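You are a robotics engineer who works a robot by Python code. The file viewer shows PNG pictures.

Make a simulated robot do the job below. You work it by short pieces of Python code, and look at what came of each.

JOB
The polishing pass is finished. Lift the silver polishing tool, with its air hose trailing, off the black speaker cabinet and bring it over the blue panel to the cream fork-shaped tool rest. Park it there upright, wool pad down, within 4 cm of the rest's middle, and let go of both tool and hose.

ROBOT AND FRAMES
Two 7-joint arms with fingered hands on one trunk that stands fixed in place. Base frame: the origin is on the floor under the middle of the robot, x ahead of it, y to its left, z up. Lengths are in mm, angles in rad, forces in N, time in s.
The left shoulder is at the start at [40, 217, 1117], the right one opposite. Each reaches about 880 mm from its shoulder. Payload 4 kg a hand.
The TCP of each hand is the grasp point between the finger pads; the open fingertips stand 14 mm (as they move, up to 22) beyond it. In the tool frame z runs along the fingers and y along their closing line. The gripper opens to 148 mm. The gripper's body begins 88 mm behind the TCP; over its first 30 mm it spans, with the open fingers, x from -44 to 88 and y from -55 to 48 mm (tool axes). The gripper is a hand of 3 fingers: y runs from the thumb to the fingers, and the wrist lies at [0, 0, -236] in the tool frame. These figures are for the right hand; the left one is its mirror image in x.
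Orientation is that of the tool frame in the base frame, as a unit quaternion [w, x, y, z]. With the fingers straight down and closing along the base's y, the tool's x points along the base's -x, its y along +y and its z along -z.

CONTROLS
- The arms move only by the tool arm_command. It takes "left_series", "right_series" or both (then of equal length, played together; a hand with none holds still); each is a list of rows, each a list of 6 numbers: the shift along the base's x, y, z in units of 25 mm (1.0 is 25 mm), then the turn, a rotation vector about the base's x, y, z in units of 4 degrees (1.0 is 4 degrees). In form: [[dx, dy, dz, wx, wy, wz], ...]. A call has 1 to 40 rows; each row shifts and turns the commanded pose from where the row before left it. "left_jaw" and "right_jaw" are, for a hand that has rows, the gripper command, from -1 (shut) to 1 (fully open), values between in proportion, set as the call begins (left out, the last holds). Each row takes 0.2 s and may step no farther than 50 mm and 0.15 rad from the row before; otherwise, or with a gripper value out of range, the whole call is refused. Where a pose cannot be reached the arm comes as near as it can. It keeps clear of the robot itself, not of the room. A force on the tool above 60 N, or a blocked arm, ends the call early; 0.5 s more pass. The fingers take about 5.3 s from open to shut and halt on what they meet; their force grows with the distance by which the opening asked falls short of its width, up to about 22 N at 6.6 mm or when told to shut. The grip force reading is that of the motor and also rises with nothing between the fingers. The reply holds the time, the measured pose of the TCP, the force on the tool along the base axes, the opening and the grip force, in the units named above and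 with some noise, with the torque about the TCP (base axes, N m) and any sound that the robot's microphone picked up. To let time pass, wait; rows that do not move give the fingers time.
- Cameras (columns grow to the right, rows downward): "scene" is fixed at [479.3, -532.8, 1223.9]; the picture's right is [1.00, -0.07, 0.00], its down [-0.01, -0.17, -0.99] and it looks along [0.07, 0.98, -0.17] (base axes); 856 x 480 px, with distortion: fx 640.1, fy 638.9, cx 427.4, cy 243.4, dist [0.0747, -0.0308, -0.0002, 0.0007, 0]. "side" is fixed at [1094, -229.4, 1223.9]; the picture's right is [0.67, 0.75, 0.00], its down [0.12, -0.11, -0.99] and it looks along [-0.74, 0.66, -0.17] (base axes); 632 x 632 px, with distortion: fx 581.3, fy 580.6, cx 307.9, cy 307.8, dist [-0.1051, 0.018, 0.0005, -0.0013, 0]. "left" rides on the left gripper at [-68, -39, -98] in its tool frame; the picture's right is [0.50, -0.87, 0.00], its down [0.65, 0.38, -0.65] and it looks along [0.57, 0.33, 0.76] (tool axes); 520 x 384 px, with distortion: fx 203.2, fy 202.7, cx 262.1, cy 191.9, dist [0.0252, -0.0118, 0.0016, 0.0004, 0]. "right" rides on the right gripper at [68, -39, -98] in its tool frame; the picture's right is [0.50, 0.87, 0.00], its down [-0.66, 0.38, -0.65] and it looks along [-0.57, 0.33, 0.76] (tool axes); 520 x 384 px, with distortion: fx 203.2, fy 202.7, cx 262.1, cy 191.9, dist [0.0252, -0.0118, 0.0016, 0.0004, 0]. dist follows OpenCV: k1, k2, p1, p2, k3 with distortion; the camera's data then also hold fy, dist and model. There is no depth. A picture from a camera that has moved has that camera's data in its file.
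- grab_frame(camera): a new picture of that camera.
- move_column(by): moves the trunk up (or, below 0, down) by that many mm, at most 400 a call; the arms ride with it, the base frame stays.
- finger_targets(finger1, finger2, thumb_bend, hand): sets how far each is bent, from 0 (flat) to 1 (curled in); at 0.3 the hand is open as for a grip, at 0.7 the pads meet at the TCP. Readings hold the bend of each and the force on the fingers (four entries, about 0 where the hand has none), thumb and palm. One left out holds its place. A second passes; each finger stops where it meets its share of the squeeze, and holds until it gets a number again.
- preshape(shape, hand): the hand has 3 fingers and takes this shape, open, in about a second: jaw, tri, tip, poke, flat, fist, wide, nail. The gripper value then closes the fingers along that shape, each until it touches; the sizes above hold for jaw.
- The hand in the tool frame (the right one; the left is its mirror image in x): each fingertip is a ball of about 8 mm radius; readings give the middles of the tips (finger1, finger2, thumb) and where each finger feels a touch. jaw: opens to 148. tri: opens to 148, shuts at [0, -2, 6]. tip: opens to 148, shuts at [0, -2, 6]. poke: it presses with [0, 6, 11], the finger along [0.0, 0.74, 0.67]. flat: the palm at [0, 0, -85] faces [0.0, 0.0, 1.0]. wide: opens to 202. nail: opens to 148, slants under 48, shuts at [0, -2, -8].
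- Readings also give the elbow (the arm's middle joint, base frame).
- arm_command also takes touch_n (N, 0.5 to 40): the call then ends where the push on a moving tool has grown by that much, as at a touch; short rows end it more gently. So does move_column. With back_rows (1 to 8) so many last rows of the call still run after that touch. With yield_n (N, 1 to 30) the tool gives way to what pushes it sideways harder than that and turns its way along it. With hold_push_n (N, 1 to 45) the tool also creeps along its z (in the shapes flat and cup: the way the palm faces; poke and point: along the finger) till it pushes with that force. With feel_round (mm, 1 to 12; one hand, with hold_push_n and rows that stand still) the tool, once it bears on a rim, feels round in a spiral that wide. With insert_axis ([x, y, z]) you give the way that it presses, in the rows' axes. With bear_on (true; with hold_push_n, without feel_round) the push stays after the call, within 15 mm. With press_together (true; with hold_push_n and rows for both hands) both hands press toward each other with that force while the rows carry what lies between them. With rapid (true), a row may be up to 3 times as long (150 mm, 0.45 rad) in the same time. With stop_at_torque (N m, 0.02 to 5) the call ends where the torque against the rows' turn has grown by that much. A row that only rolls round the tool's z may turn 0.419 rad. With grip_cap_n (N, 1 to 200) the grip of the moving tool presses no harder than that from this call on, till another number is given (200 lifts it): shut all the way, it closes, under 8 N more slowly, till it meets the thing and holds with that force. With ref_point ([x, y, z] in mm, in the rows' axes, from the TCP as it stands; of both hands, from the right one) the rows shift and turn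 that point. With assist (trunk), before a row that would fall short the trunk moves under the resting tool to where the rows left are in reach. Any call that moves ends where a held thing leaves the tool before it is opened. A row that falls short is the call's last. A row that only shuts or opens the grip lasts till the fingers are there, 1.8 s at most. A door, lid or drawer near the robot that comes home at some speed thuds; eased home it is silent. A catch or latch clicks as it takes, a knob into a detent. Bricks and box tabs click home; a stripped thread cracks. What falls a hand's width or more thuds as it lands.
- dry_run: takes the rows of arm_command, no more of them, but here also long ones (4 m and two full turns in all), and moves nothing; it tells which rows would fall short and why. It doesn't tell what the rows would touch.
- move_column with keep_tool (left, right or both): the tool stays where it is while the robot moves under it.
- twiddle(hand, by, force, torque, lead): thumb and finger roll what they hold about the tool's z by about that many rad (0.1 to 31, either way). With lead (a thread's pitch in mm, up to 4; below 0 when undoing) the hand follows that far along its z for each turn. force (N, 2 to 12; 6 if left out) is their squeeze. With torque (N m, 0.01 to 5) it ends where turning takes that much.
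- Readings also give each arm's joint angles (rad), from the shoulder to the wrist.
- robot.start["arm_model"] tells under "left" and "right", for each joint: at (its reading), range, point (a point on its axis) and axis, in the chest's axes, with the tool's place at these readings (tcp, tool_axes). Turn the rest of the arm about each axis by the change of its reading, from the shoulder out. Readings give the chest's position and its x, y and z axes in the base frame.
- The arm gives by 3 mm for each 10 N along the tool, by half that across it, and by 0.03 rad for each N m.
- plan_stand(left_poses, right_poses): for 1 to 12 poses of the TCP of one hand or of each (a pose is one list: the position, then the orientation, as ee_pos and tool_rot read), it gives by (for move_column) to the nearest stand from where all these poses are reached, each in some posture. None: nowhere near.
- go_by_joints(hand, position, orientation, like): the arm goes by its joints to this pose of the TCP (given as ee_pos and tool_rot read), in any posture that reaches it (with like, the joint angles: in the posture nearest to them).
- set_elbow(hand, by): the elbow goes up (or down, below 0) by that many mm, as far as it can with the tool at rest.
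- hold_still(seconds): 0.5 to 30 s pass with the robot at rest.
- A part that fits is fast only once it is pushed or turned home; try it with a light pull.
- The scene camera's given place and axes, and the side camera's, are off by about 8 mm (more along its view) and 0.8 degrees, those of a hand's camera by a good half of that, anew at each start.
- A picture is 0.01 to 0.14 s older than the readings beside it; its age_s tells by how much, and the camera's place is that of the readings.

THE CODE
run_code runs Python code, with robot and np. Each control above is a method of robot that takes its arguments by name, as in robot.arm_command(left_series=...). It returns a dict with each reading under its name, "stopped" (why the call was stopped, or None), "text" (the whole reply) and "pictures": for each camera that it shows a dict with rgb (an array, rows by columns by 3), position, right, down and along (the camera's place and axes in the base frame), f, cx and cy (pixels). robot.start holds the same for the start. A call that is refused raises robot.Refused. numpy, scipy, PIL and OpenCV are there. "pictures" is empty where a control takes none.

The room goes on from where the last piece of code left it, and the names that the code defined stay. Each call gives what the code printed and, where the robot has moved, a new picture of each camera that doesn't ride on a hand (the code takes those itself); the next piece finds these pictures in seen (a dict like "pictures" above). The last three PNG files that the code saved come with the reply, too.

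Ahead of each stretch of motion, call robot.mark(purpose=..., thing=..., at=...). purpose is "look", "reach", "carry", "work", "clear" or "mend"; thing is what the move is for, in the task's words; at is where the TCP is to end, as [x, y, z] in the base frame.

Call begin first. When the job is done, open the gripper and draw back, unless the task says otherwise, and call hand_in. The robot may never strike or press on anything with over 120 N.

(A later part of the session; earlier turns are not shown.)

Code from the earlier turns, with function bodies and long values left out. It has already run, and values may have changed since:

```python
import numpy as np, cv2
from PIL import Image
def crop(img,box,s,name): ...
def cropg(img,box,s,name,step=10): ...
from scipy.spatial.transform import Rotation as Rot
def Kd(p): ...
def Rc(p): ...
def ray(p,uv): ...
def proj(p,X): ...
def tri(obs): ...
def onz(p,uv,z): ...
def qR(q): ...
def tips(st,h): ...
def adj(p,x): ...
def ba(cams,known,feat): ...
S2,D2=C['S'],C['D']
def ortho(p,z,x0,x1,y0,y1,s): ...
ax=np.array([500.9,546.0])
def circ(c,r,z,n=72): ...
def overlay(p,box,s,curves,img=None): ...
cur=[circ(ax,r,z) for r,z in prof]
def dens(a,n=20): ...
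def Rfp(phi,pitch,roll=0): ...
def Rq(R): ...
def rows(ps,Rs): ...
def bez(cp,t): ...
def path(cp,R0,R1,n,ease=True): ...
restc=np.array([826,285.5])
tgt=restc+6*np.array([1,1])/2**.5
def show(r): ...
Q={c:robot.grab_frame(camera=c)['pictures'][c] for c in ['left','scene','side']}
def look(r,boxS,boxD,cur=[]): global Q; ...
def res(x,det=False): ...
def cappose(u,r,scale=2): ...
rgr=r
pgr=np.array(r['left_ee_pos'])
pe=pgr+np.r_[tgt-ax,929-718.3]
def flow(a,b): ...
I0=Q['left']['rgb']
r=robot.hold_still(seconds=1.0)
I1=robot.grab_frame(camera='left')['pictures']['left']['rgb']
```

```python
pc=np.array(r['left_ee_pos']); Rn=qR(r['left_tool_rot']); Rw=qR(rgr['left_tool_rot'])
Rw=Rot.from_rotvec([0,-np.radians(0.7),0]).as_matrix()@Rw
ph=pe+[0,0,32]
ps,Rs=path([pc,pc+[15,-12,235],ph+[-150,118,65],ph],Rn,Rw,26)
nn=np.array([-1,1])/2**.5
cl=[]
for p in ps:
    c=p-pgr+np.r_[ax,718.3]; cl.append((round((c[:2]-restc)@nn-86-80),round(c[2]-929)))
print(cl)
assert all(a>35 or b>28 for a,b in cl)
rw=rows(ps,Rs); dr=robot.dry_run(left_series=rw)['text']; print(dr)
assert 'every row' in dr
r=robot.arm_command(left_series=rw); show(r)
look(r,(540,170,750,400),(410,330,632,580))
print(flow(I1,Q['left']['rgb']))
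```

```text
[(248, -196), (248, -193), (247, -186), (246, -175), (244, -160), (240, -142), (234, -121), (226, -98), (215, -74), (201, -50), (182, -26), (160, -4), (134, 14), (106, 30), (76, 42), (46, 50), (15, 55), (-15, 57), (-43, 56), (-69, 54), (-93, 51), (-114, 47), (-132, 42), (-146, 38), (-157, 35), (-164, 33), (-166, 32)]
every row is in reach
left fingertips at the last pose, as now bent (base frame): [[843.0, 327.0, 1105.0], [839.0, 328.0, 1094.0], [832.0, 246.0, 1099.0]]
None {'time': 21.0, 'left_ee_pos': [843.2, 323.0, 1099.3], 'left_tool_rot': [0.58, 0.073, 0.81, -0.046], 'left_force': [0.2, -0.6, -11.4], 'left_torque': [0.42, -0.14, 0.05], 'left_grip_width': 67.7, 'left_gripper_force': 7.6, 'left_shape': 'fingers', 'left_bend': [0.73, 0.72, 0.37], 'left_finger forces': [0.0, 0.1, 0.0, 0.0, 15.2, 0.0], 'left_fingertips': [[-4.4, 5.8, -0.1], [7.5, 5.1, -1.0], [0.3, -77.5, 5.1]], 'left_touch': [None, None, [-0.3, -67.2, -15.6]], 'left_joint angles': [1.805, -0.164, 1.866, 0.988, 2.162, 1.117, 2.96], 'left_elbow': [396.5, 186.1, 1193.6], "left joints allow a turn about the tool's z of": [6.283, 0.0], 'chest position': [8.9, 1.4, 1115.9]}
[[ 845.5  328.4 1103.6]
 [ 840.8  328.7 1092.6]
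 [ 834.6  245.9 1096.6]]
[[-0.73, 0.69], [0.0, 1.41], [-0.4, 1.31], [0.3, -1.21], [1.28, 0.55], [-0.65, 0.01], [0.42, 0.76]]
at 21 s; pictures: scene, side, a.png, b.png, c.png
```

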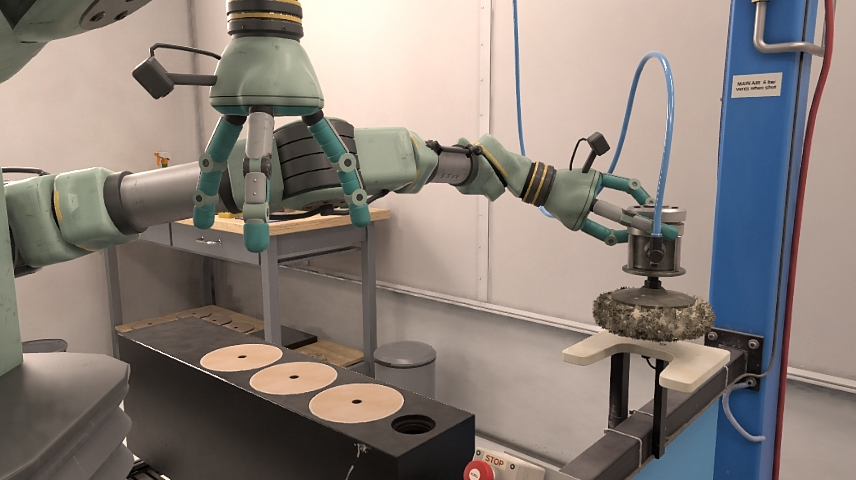

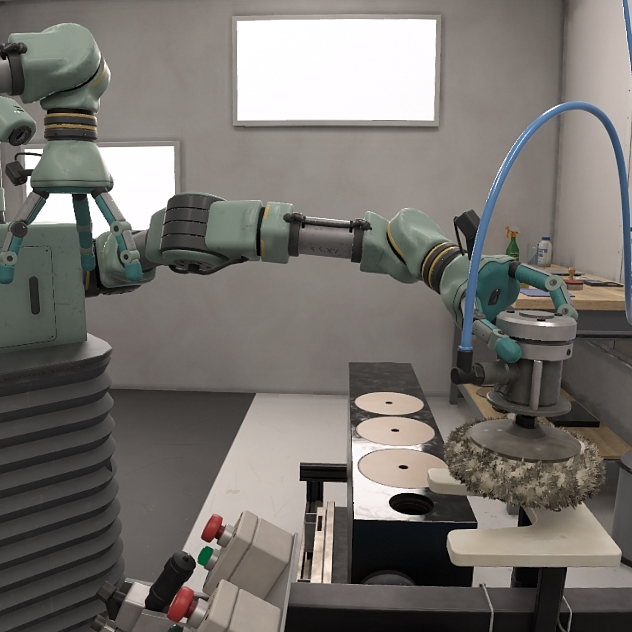

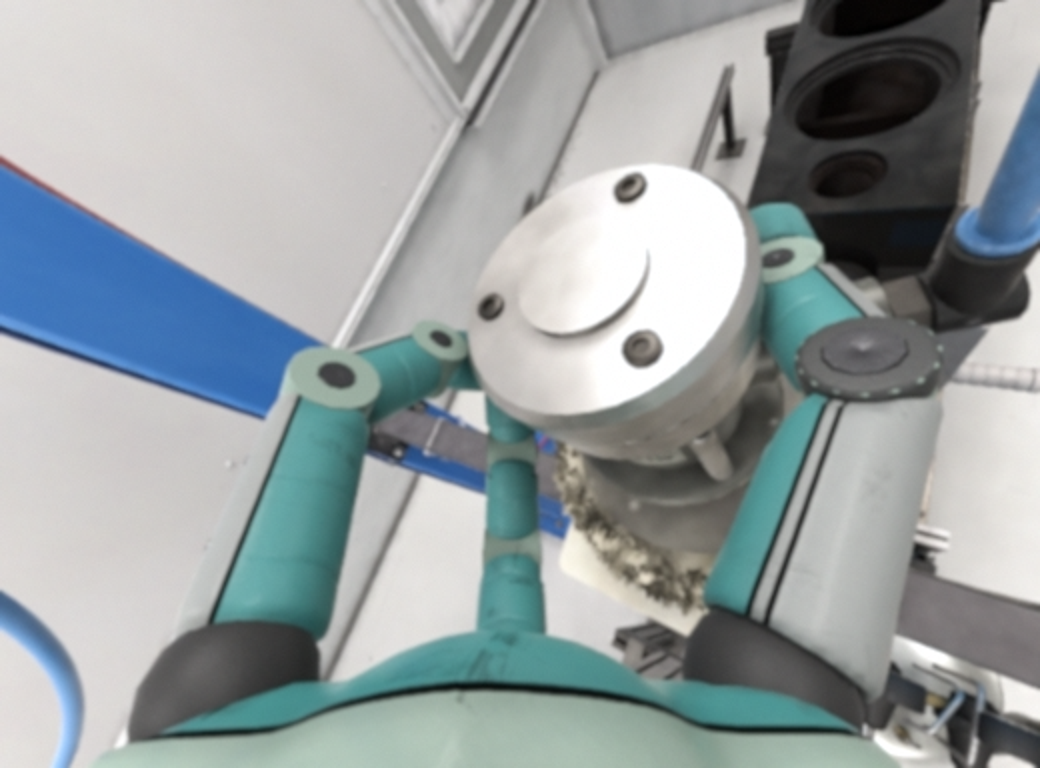

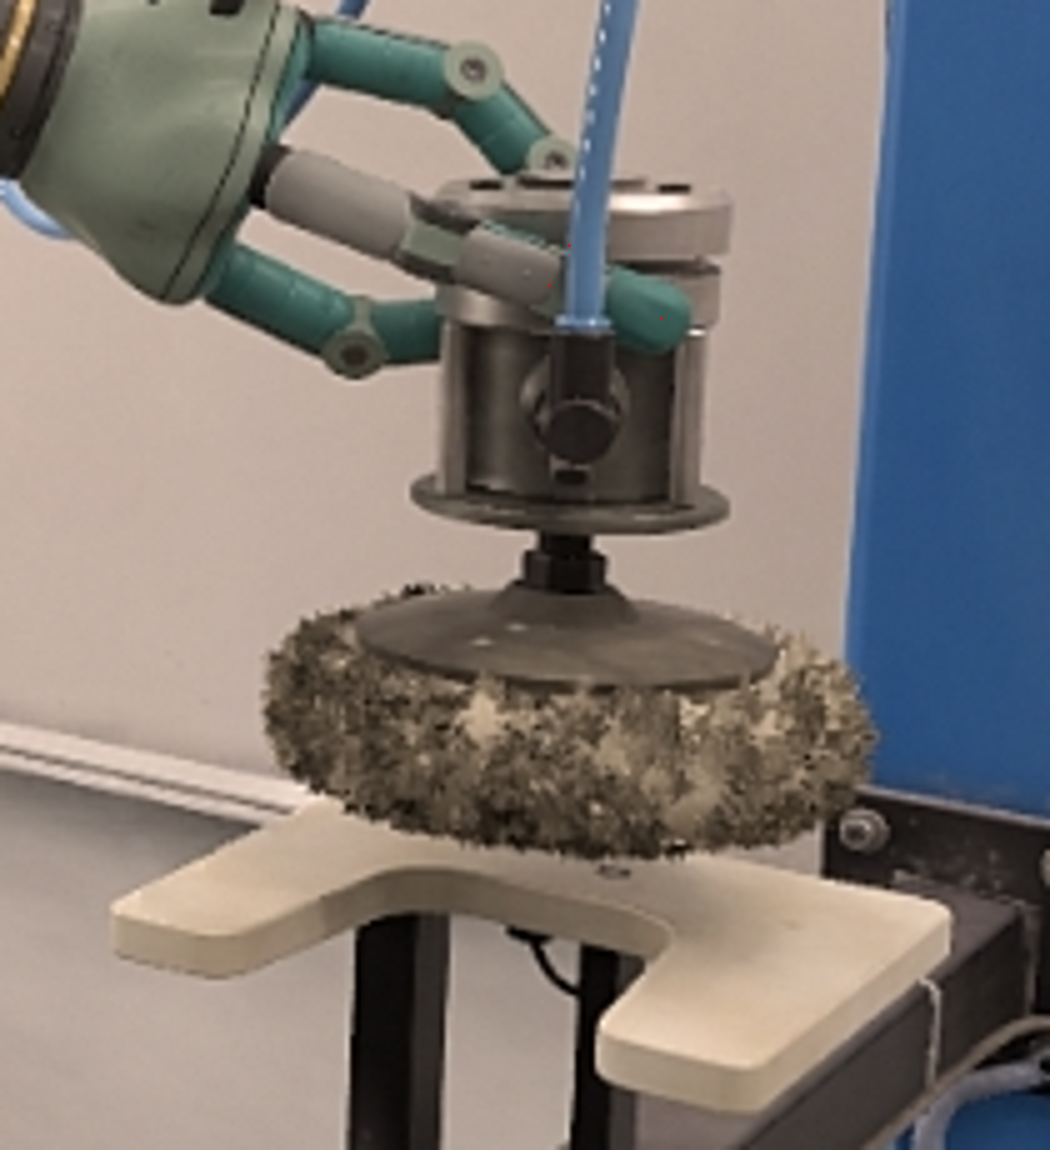

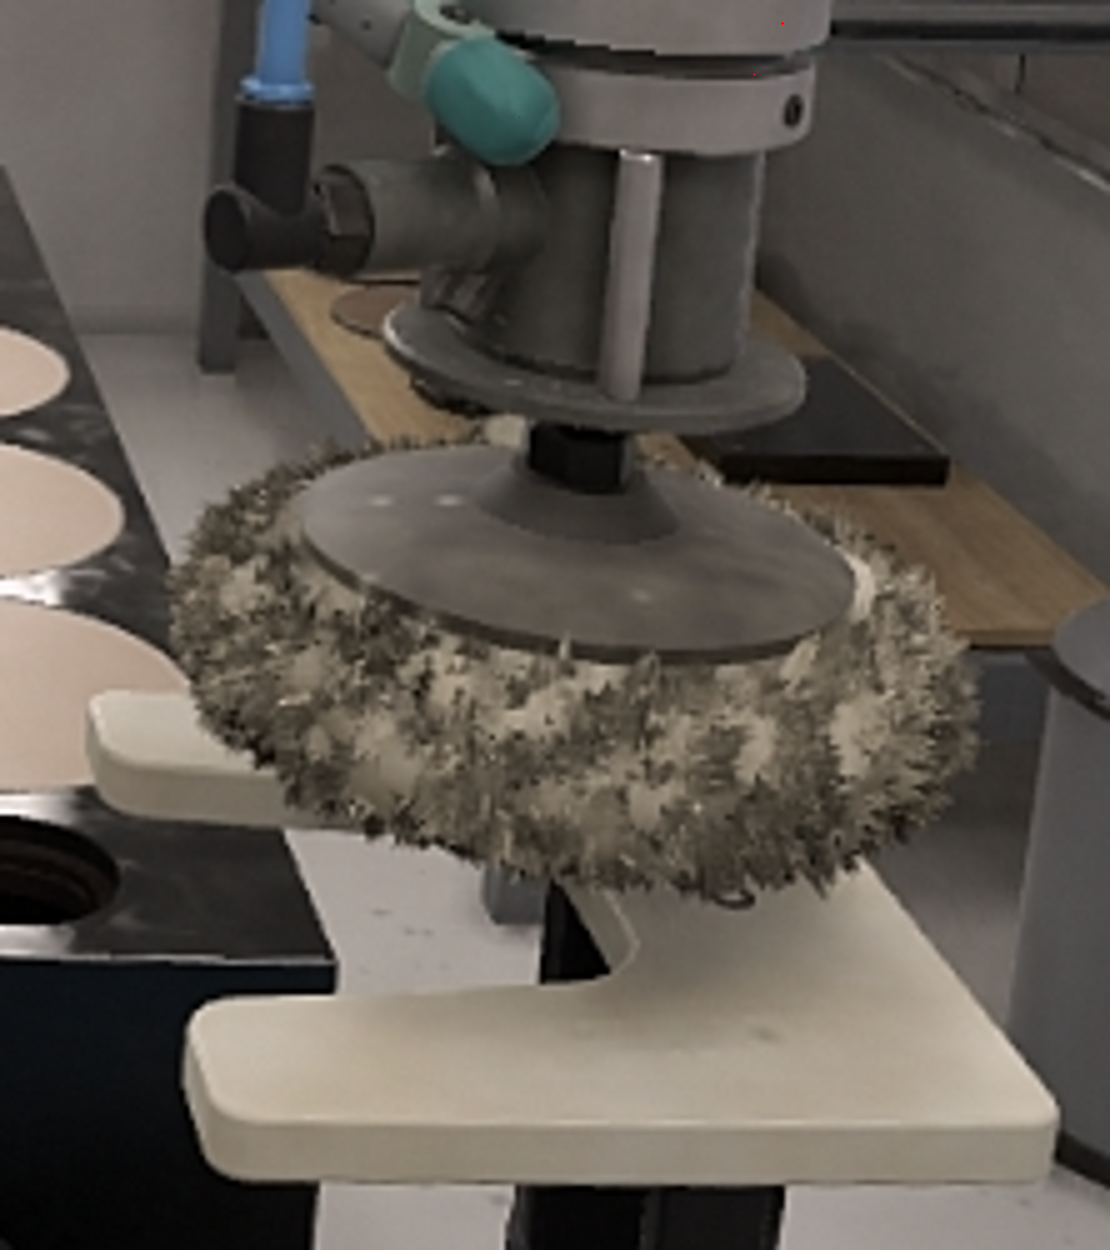

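```python
sp,e1=tri([(S2,(652.8,283.6)),(D2,(525.8,421.6))]); cp,e2=tri([(S2,(656,205.7)),(D2,(537.3,313))]); dk,e3=tri([(S2,(653,297.5)),(D2,(524.7,440.5))])
print(sp,e1,cp,e2,dk,e3); a=(cp-sp)/np.linalg.norm(cp-sp); print(np.degrees(a[:2]),'pad bottom',cp-165*a,'target',tgt)
Rt=Rot.from_rotvec(np.cross([0,0,1],a)).as_matrix()
cur2=[(c-np.r_[ax,883.3])@Rt.T+cp for c in cur]
Image.fromarray(np.hstack([overlay(S2,(570,170,730,400),4,cur2,Q['scene']['rgb']),overlay(D2,(432,295,632,525),4,cur2,Q['side']['rgb'])])).save('a.png')
```

```text
[ 831.9  286.5 1021.3] [0.7, 0.7] [ 832.   291.3 1126.5] [0.7, 0.7] [ 833.   285.9 1002.3] [0.8, 0.8]
[0.1 2.6] pad bottom [831.9 283.9 961.7] target [830.2 289.7]
at 21 s; pictures: a.png
```

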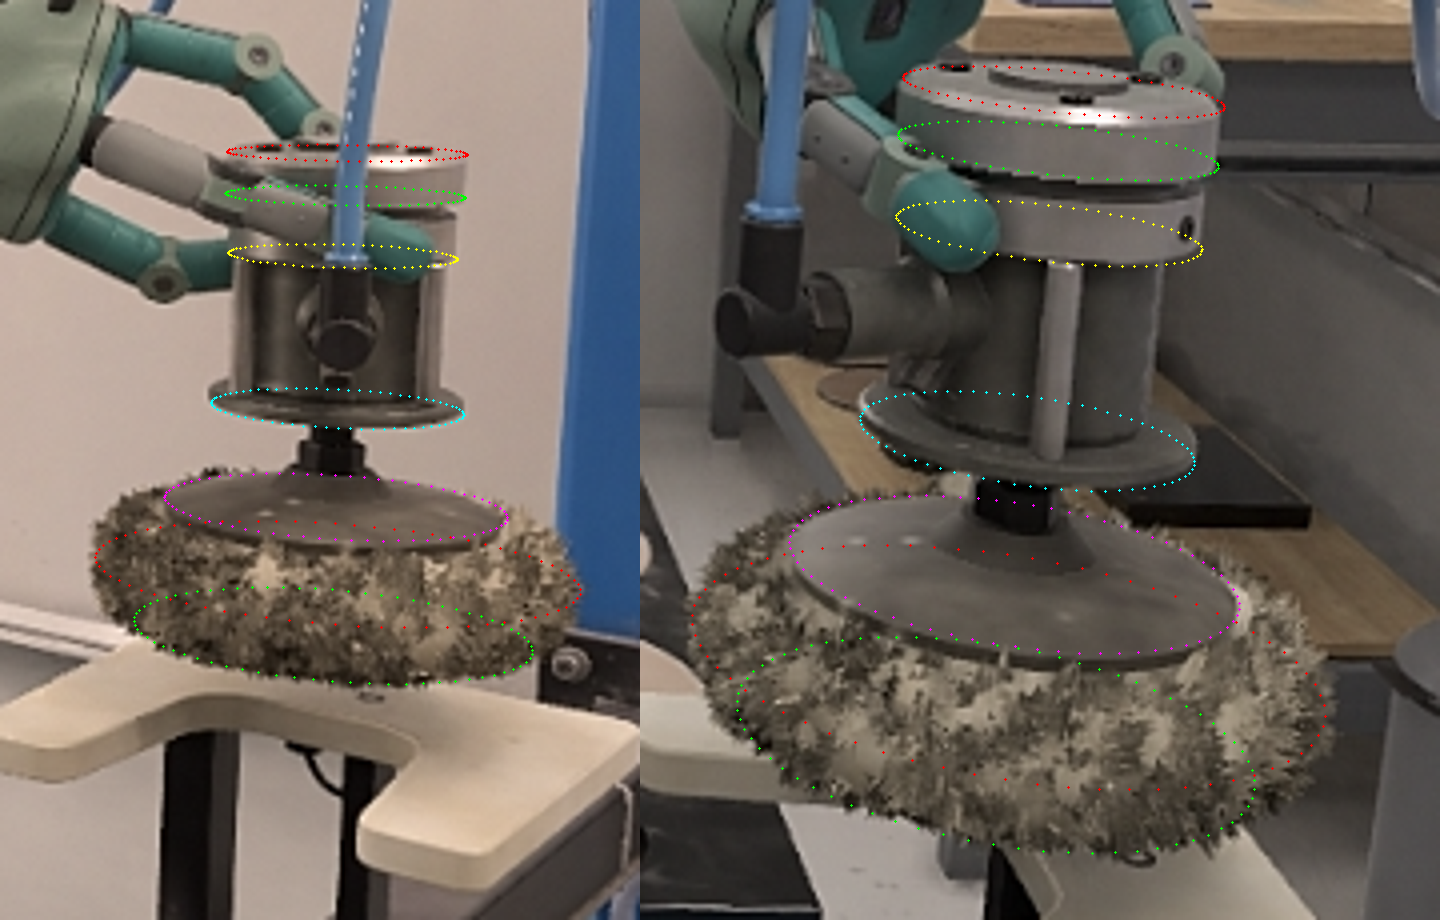

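```python
rw=[[0,0.7/25,-5/25,0.25/4,0,0]]*5+[[0,0,-3/25,0,0,0]]*1+[[0,0,-2/25,0,0,0]]*6
dr=robot.dry_run(left_series=rw)['text']; print(dr); assert 'every row' in dr
r=robot.arm_command(left_series=rw,touch_n=8); show(r)
look(r,(540,170,750,400),(410,310,632,580))
```

```text
every row is in reach
left fingertips at the last pose, as now bent (base frame): [[843.0, 332.0, 1064.0], [839.0, 331.0, 1054.0], [832.0, 249.0, 1058.0]]
None {'time': 23.8, 'left_ee_pos': [842.5, 324.6, 1063.9], 'left_tool_rot': [0.579, 0.076, 0.811, -0.042], 'left_force': [2.0, -1.3, 0.5], 'left_torque': [0.22, -0.07, 0.08], 'left_grip_width': 67.5, 'left_gripper_force': 8.0, 'left_shape': 'fingers', 'left_bend': [0.72, 0.72, 0.37], 'left_finger forces': [0.0, 0.0, 0.1, 0.0, 15.6, 0.0], 'left_fingertips': [[-4.5, 5.3, -0.1], [6.0, 5.5, -0.2], [0.3, -77.5, 5.1]], 'left_touch': [None, None, [-1.2, -67.1, -16.1]], 'left_joint angles': [1.751, -0.164, 1.881, 1.0, 2.232, 1.103, 2.892], 'left_elbow': [399.1, 185.0, 1176.0], "left joints allow a turn about the tool's z of": [6.283, -0.175], 'chest position': [5.5, 1.0, 1116.3]}
[[ 844.7  329.5 1068.3]
 [ 841.3  330.5 1058.4]
 [ 833.8  247.5 1060.4]]
at 24 s; pictures: scene, side, a.png, b.png, c.png
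```

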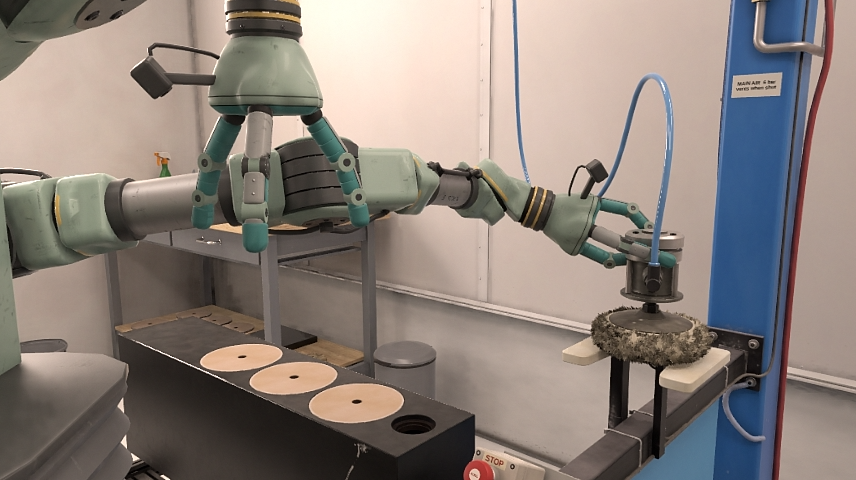

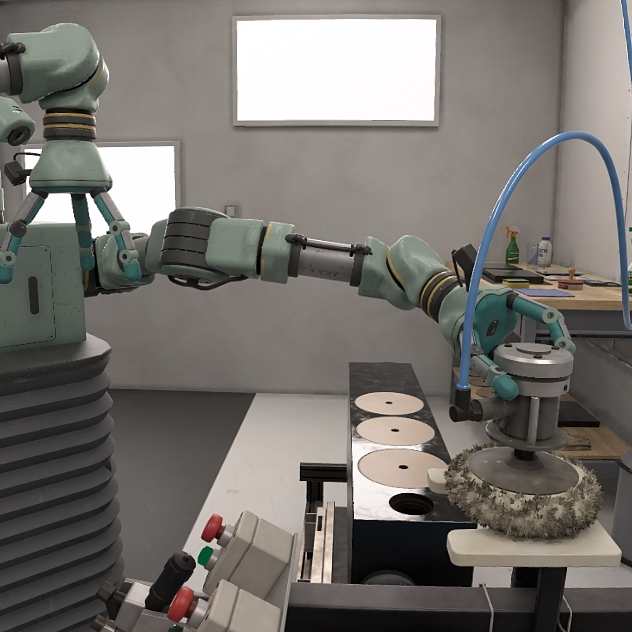

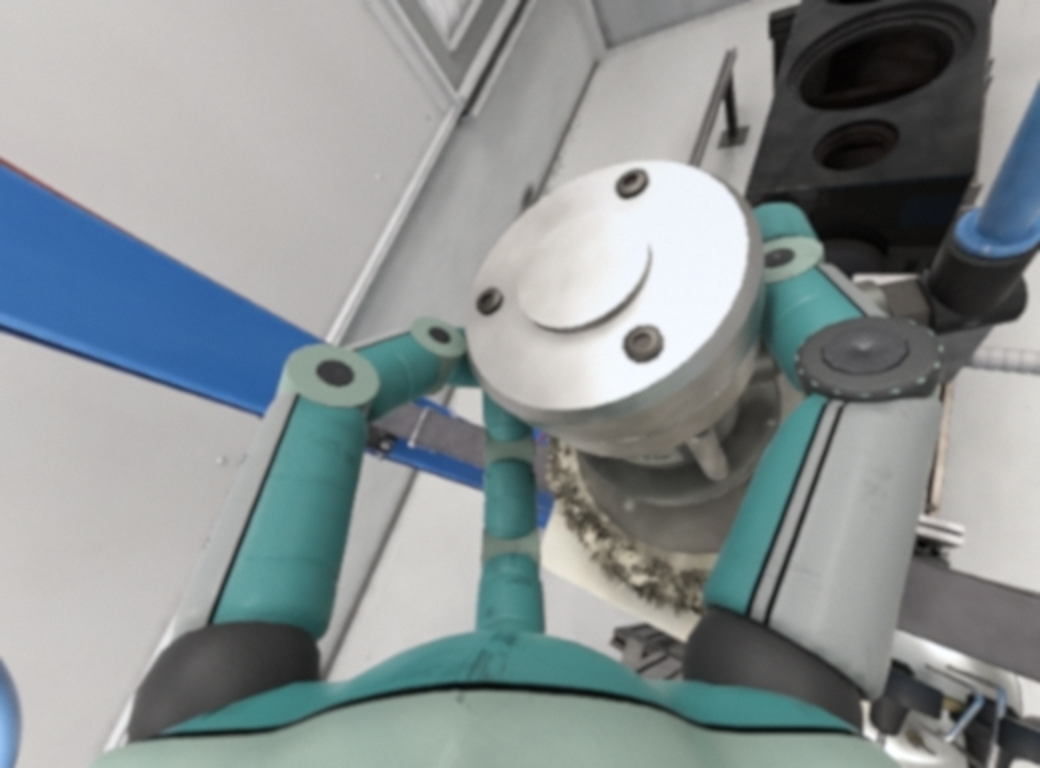

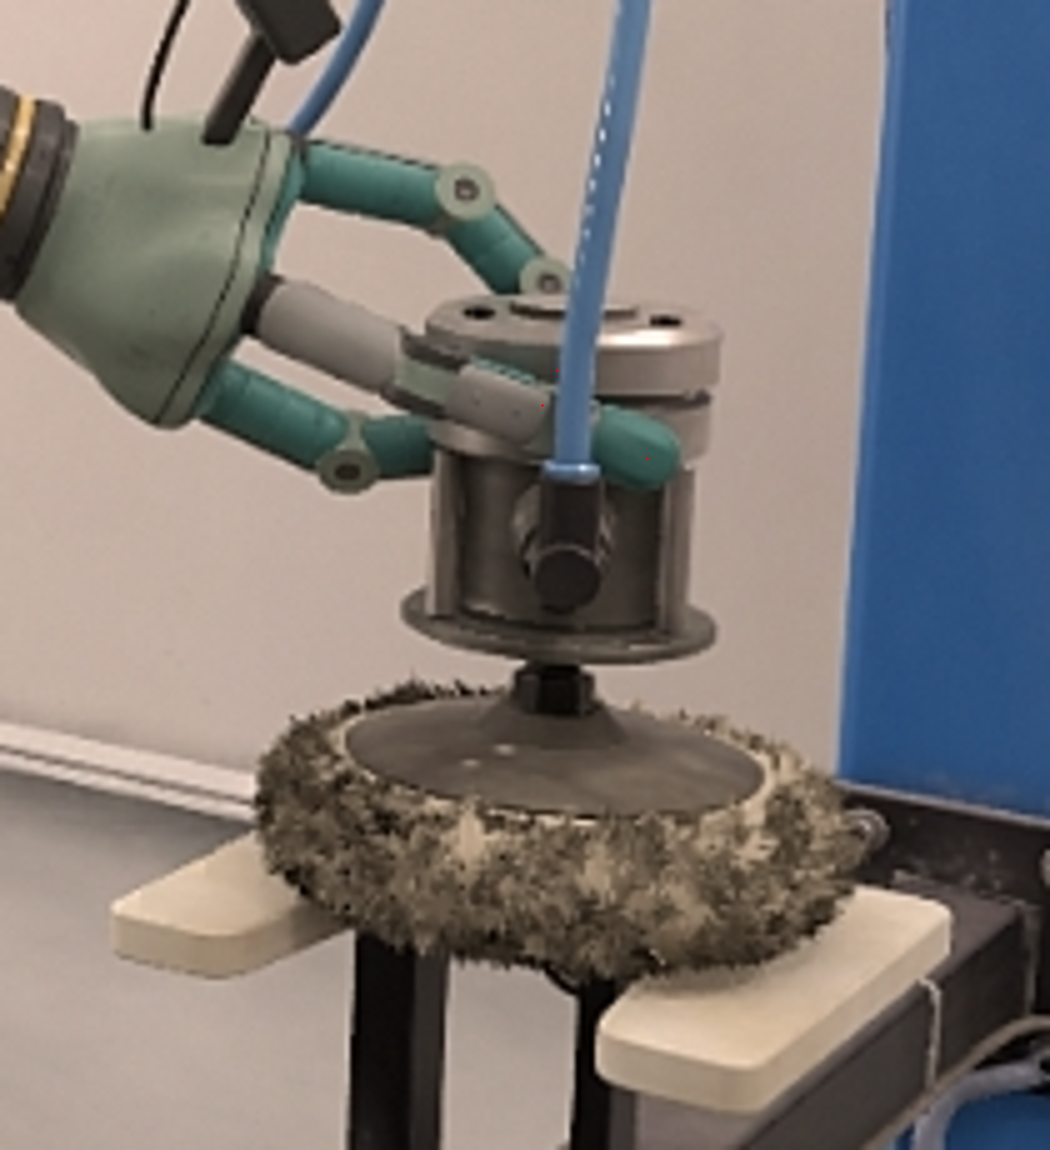

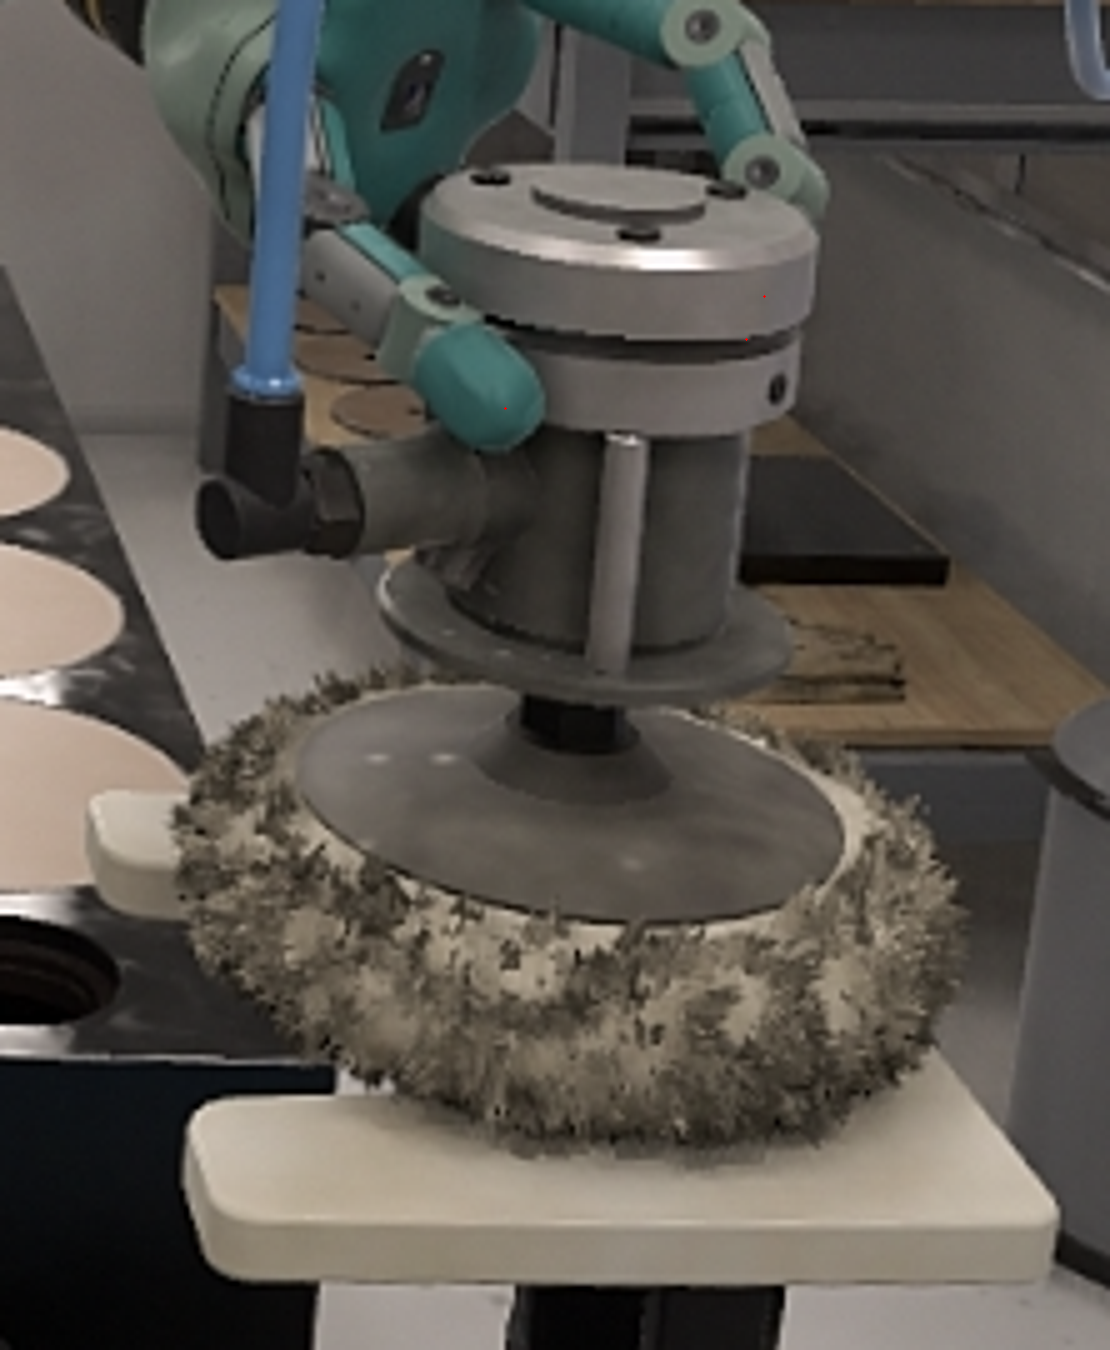

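```python
pc=np.array(r['left_ee_pos']); Rn=qR(r['left_tool_rot'])
pend=pc-150*Rn[:,2]+22*Rn[:,1]
robot.mark(purpose='clear',thing='silver polishing tool',at=[float(v) for v in pend])
r=robot.finger_targets(finger1=0.3,finger2=0.3,thumb_bend=0.3,hand='left'); show(r)
look(r,(540,170,750,400),(410,310,632,580))
```

```text
None {'time': 26.1, 'left_ee_pos': [839.8, 326.9, 1060.2], 'left_tool_rot': [0.578, 0.077, 0.811, -0.043], 'left_force': [-0.2, -0.5, 0.8], 'left_mean force': [-0.36, -1.39, 0.58], 'left_torque': [-0.02, -0.02, 0.0], 'left_grip_width': 127.2, 'left_gripper_force': 0.1, 'left_shape': 'fingers', 'left_bend': [0.3, 0.3, 0.3], 'left_finger forces': [0.1, 0.1, 0.0, 0.0, 0.1, 0.0], 'left_fingertips': [[-70.8, 41.9, 6.5], [71.1, 40.3, 6.8], [-0.4, -81.9, 6.0]], 'left_joint angles': [1.747, -0.161, 1.883, 1.005, 2.231, 1.119, 2.878], 'left_elbow': [399.9, 188.2, 1171.9], 'chest position': [5.1, 1.3, 1116.3]}
[[ 875.8  361.8 1125.7]
 [ 830.4  370.8  991.6]
 [ 831.2  245.3 1057. ]]
at 26 s; pictures: scene, side, a.png, b.png, c.png
```

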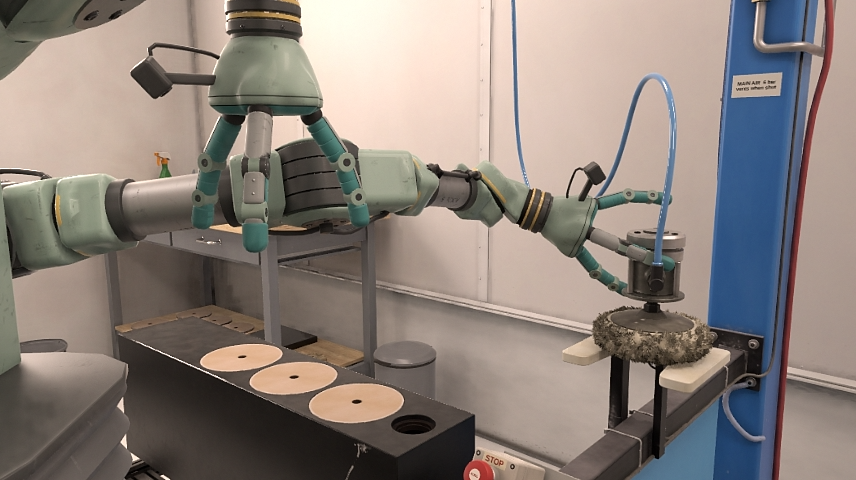

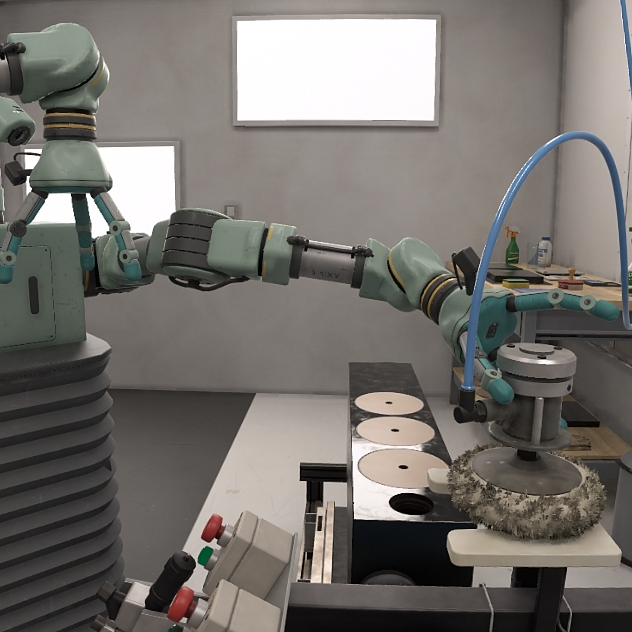

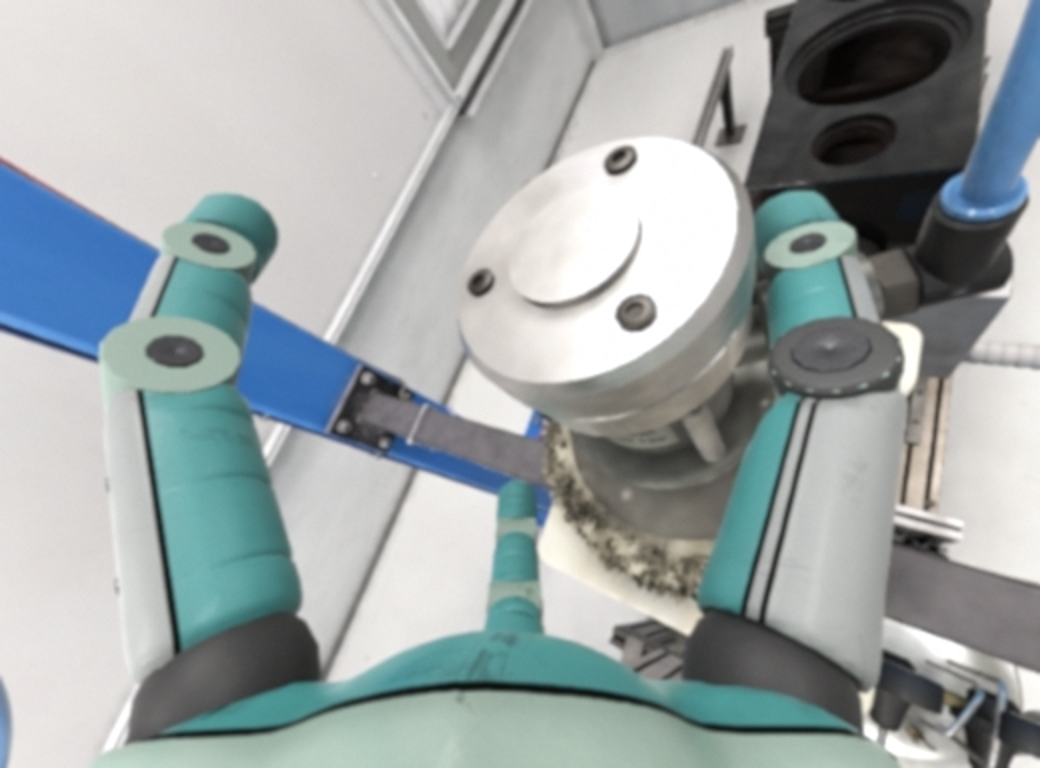

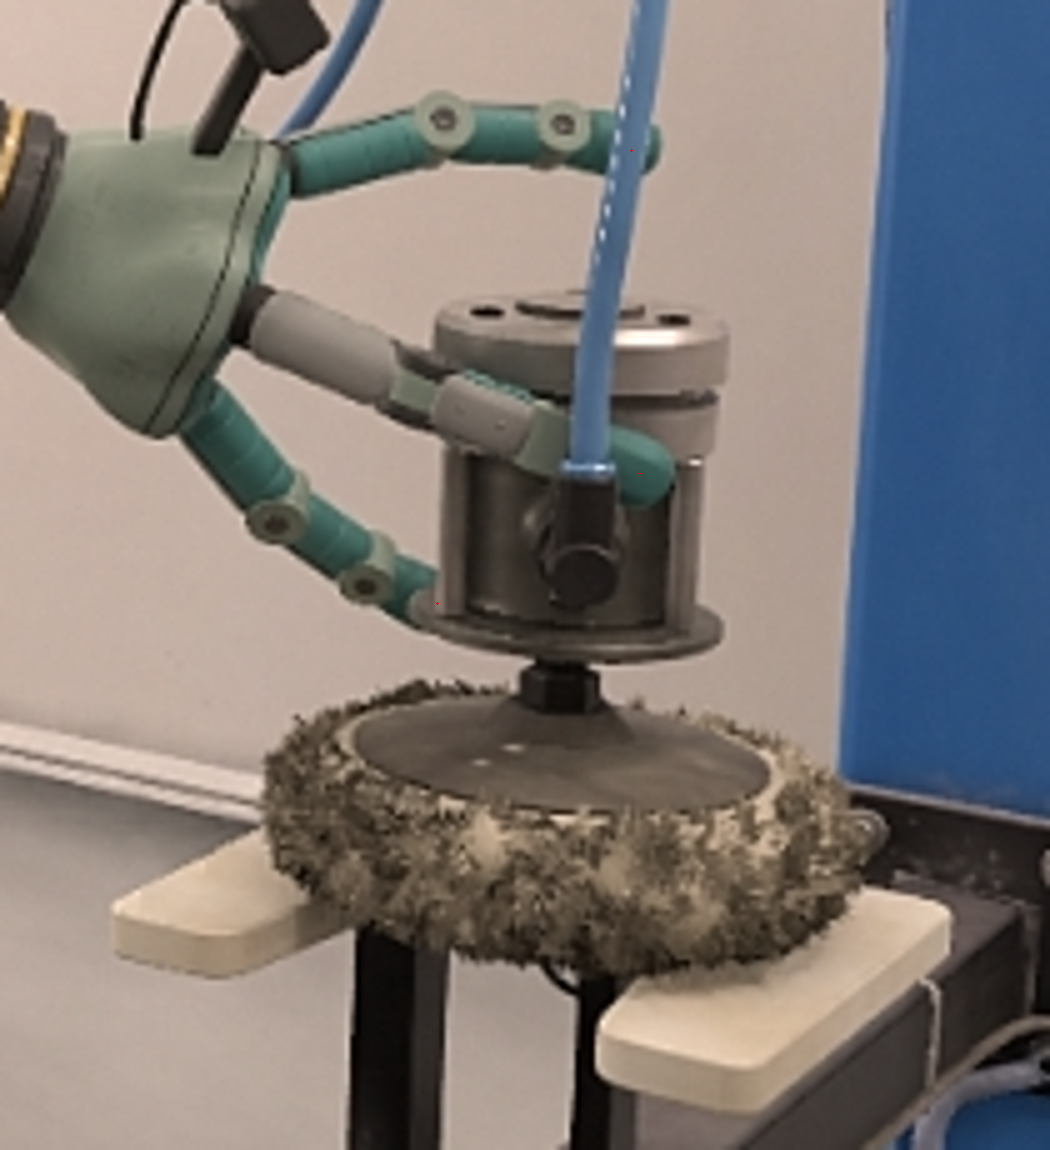

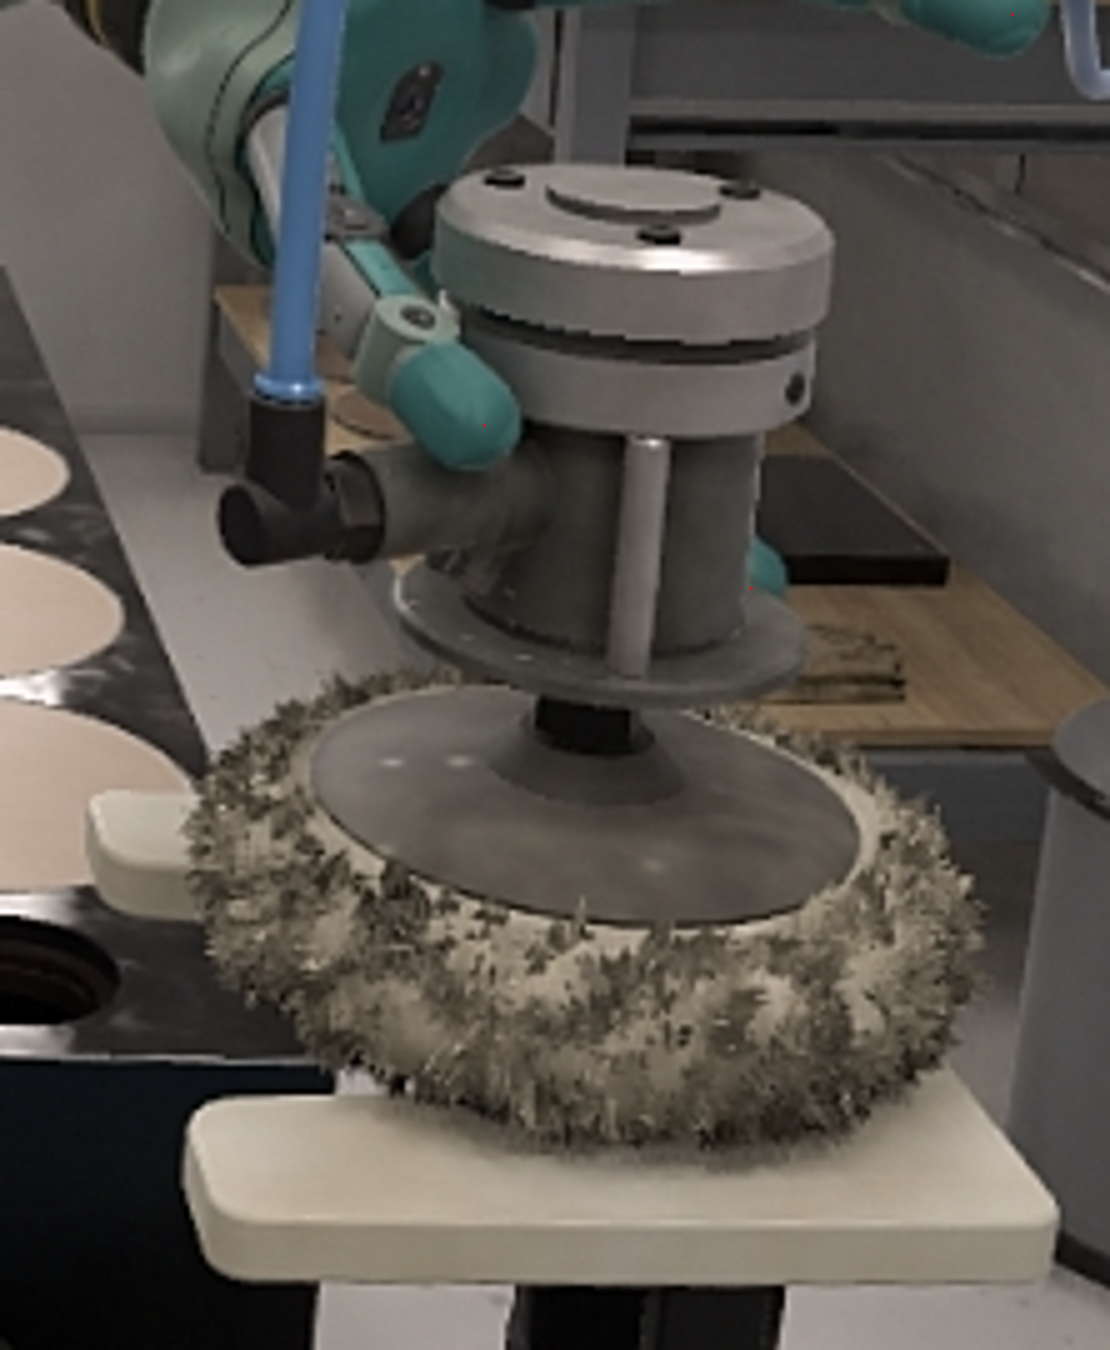

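```python
pc=np.array(r['left_ee_pos']); Rn=qR(r['left_tool_rot'])
pend=pc-160*Rn[:,2]+30*Rn[:,1]+[0,0,10]
ps,Rs=path([pc,pc-70*Rn[:,2]-14*Rn[:,1]+[0,0,6],pend],Rn,Rn,11)
print(np.array([(p-pc)@Rn for p in ps]))
rw=rows(ps,Rs); dr=robot.dry_run(left_series=rw)['text']; print(dr); assert 'every row' in dr
robot.mark(purpose='clear',thing='silver polishing tool',at=[float(v) for v in pend])
r=robot.arm_command(left_series=rw); print(r['text'])
look(r,(540,170,750,400),(410,310,632,580))
```

```text
[[   0.     0.     0. ]
 [  -0.3   -0.7   -3.9]
 [  -1.1   -2.2  -14.5]
 [  -2.3   -3.3  -30.6]
 [  -3.6   -2.8  -50.5]
 [  -4.9   -0.1  -72.5]
 [  -6.2    4.6  -95. ]
 [  -7.3   10.9 -116.3]
 [  -8.2   17.8 -135. ]
 [  -8.9   24.  -149.9]
 [  -9.3   28.5 -159.7]
 [  -9.4   30.2 -163.3]]
every row is in reach
left fingertips at the last pose, as now bent (base frame): [[732.0, 415.0, 1189.0], [687.0, 426.0, 1055.0], [688.0, 299.0, 1120.0]]
time: 29.2
left_ee_pos: [696.1, 380.7, 1123.5]
left_tool_rot: [0.578, 0.077, 0.811, -0.043]
left_force: [-0.4, -0.5, 0.3]
left_torque: [0.01, -0.03, 0.0]
left_grip_width: 127.7
left_gripper_force: 0.0
left_shape: fingers
left_bend: [0.3, 0.3, 0.3]
left_finger forces: [0.1, 0.1, 0.0, 0.1, 0.1, 0.0]
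left_fingertips: [[-70.8, 41.9, 6.5], [71.1, 40.3, 6.8], [-0.4, -81.9, 6.0]]
left_joint angles: [2.0, -0.227, 1.901, 1.656, 1.918, 1.688, 2.407]
left_elbow: [373.0, 161.2, 1259.3]
right_ee_pos: [382.7, 28.0, 1151.0]
right_tool_rot: [-0.001, 0.0, 1.0, -0.001]
right_force: [0.1, -0.4, 0.2]
right_torque: [-0.01, 0.03, -0.02]
right_grip_width: 147.9
right_gripper_force: 0.0
right_shape: jaw
right_bend: [0.3, 0.3, 0.3]
right_finger forces: [0.0, 0.1, 0.0, 0.0, 0.1, 0.1]
right_fingertips: [[71.4, 41.0, 6.0], [-70.8, 41.1, 5.9], [0.7, -82.1, 5.7]]
right_joint angles: [2.155, 0.154, -1.438, 1.595, -1.745, 2.185, 2.34]
right_elbow: [343.6, -243.7, 1323.3]
left joints allow a turn about the tool's z of: [6.283, -0.698]
trunk travel left (down, up): [-287.0, 218.0]
chest position: [5.6, 0.2, 1116.3]
chest axes: [[1.0, 0.0, -0.0047], [0.0, 1.0, -0.0007], [0.0047, 0.0007, 1.0]]
[[ 732.1  415.6 1189. ]
 [ 686.7  424.6 1054.9]
 [ 687.5  299.1 1120.3]]
at 29 s; pictures: scene, side, a.png, b.png, c.png
```

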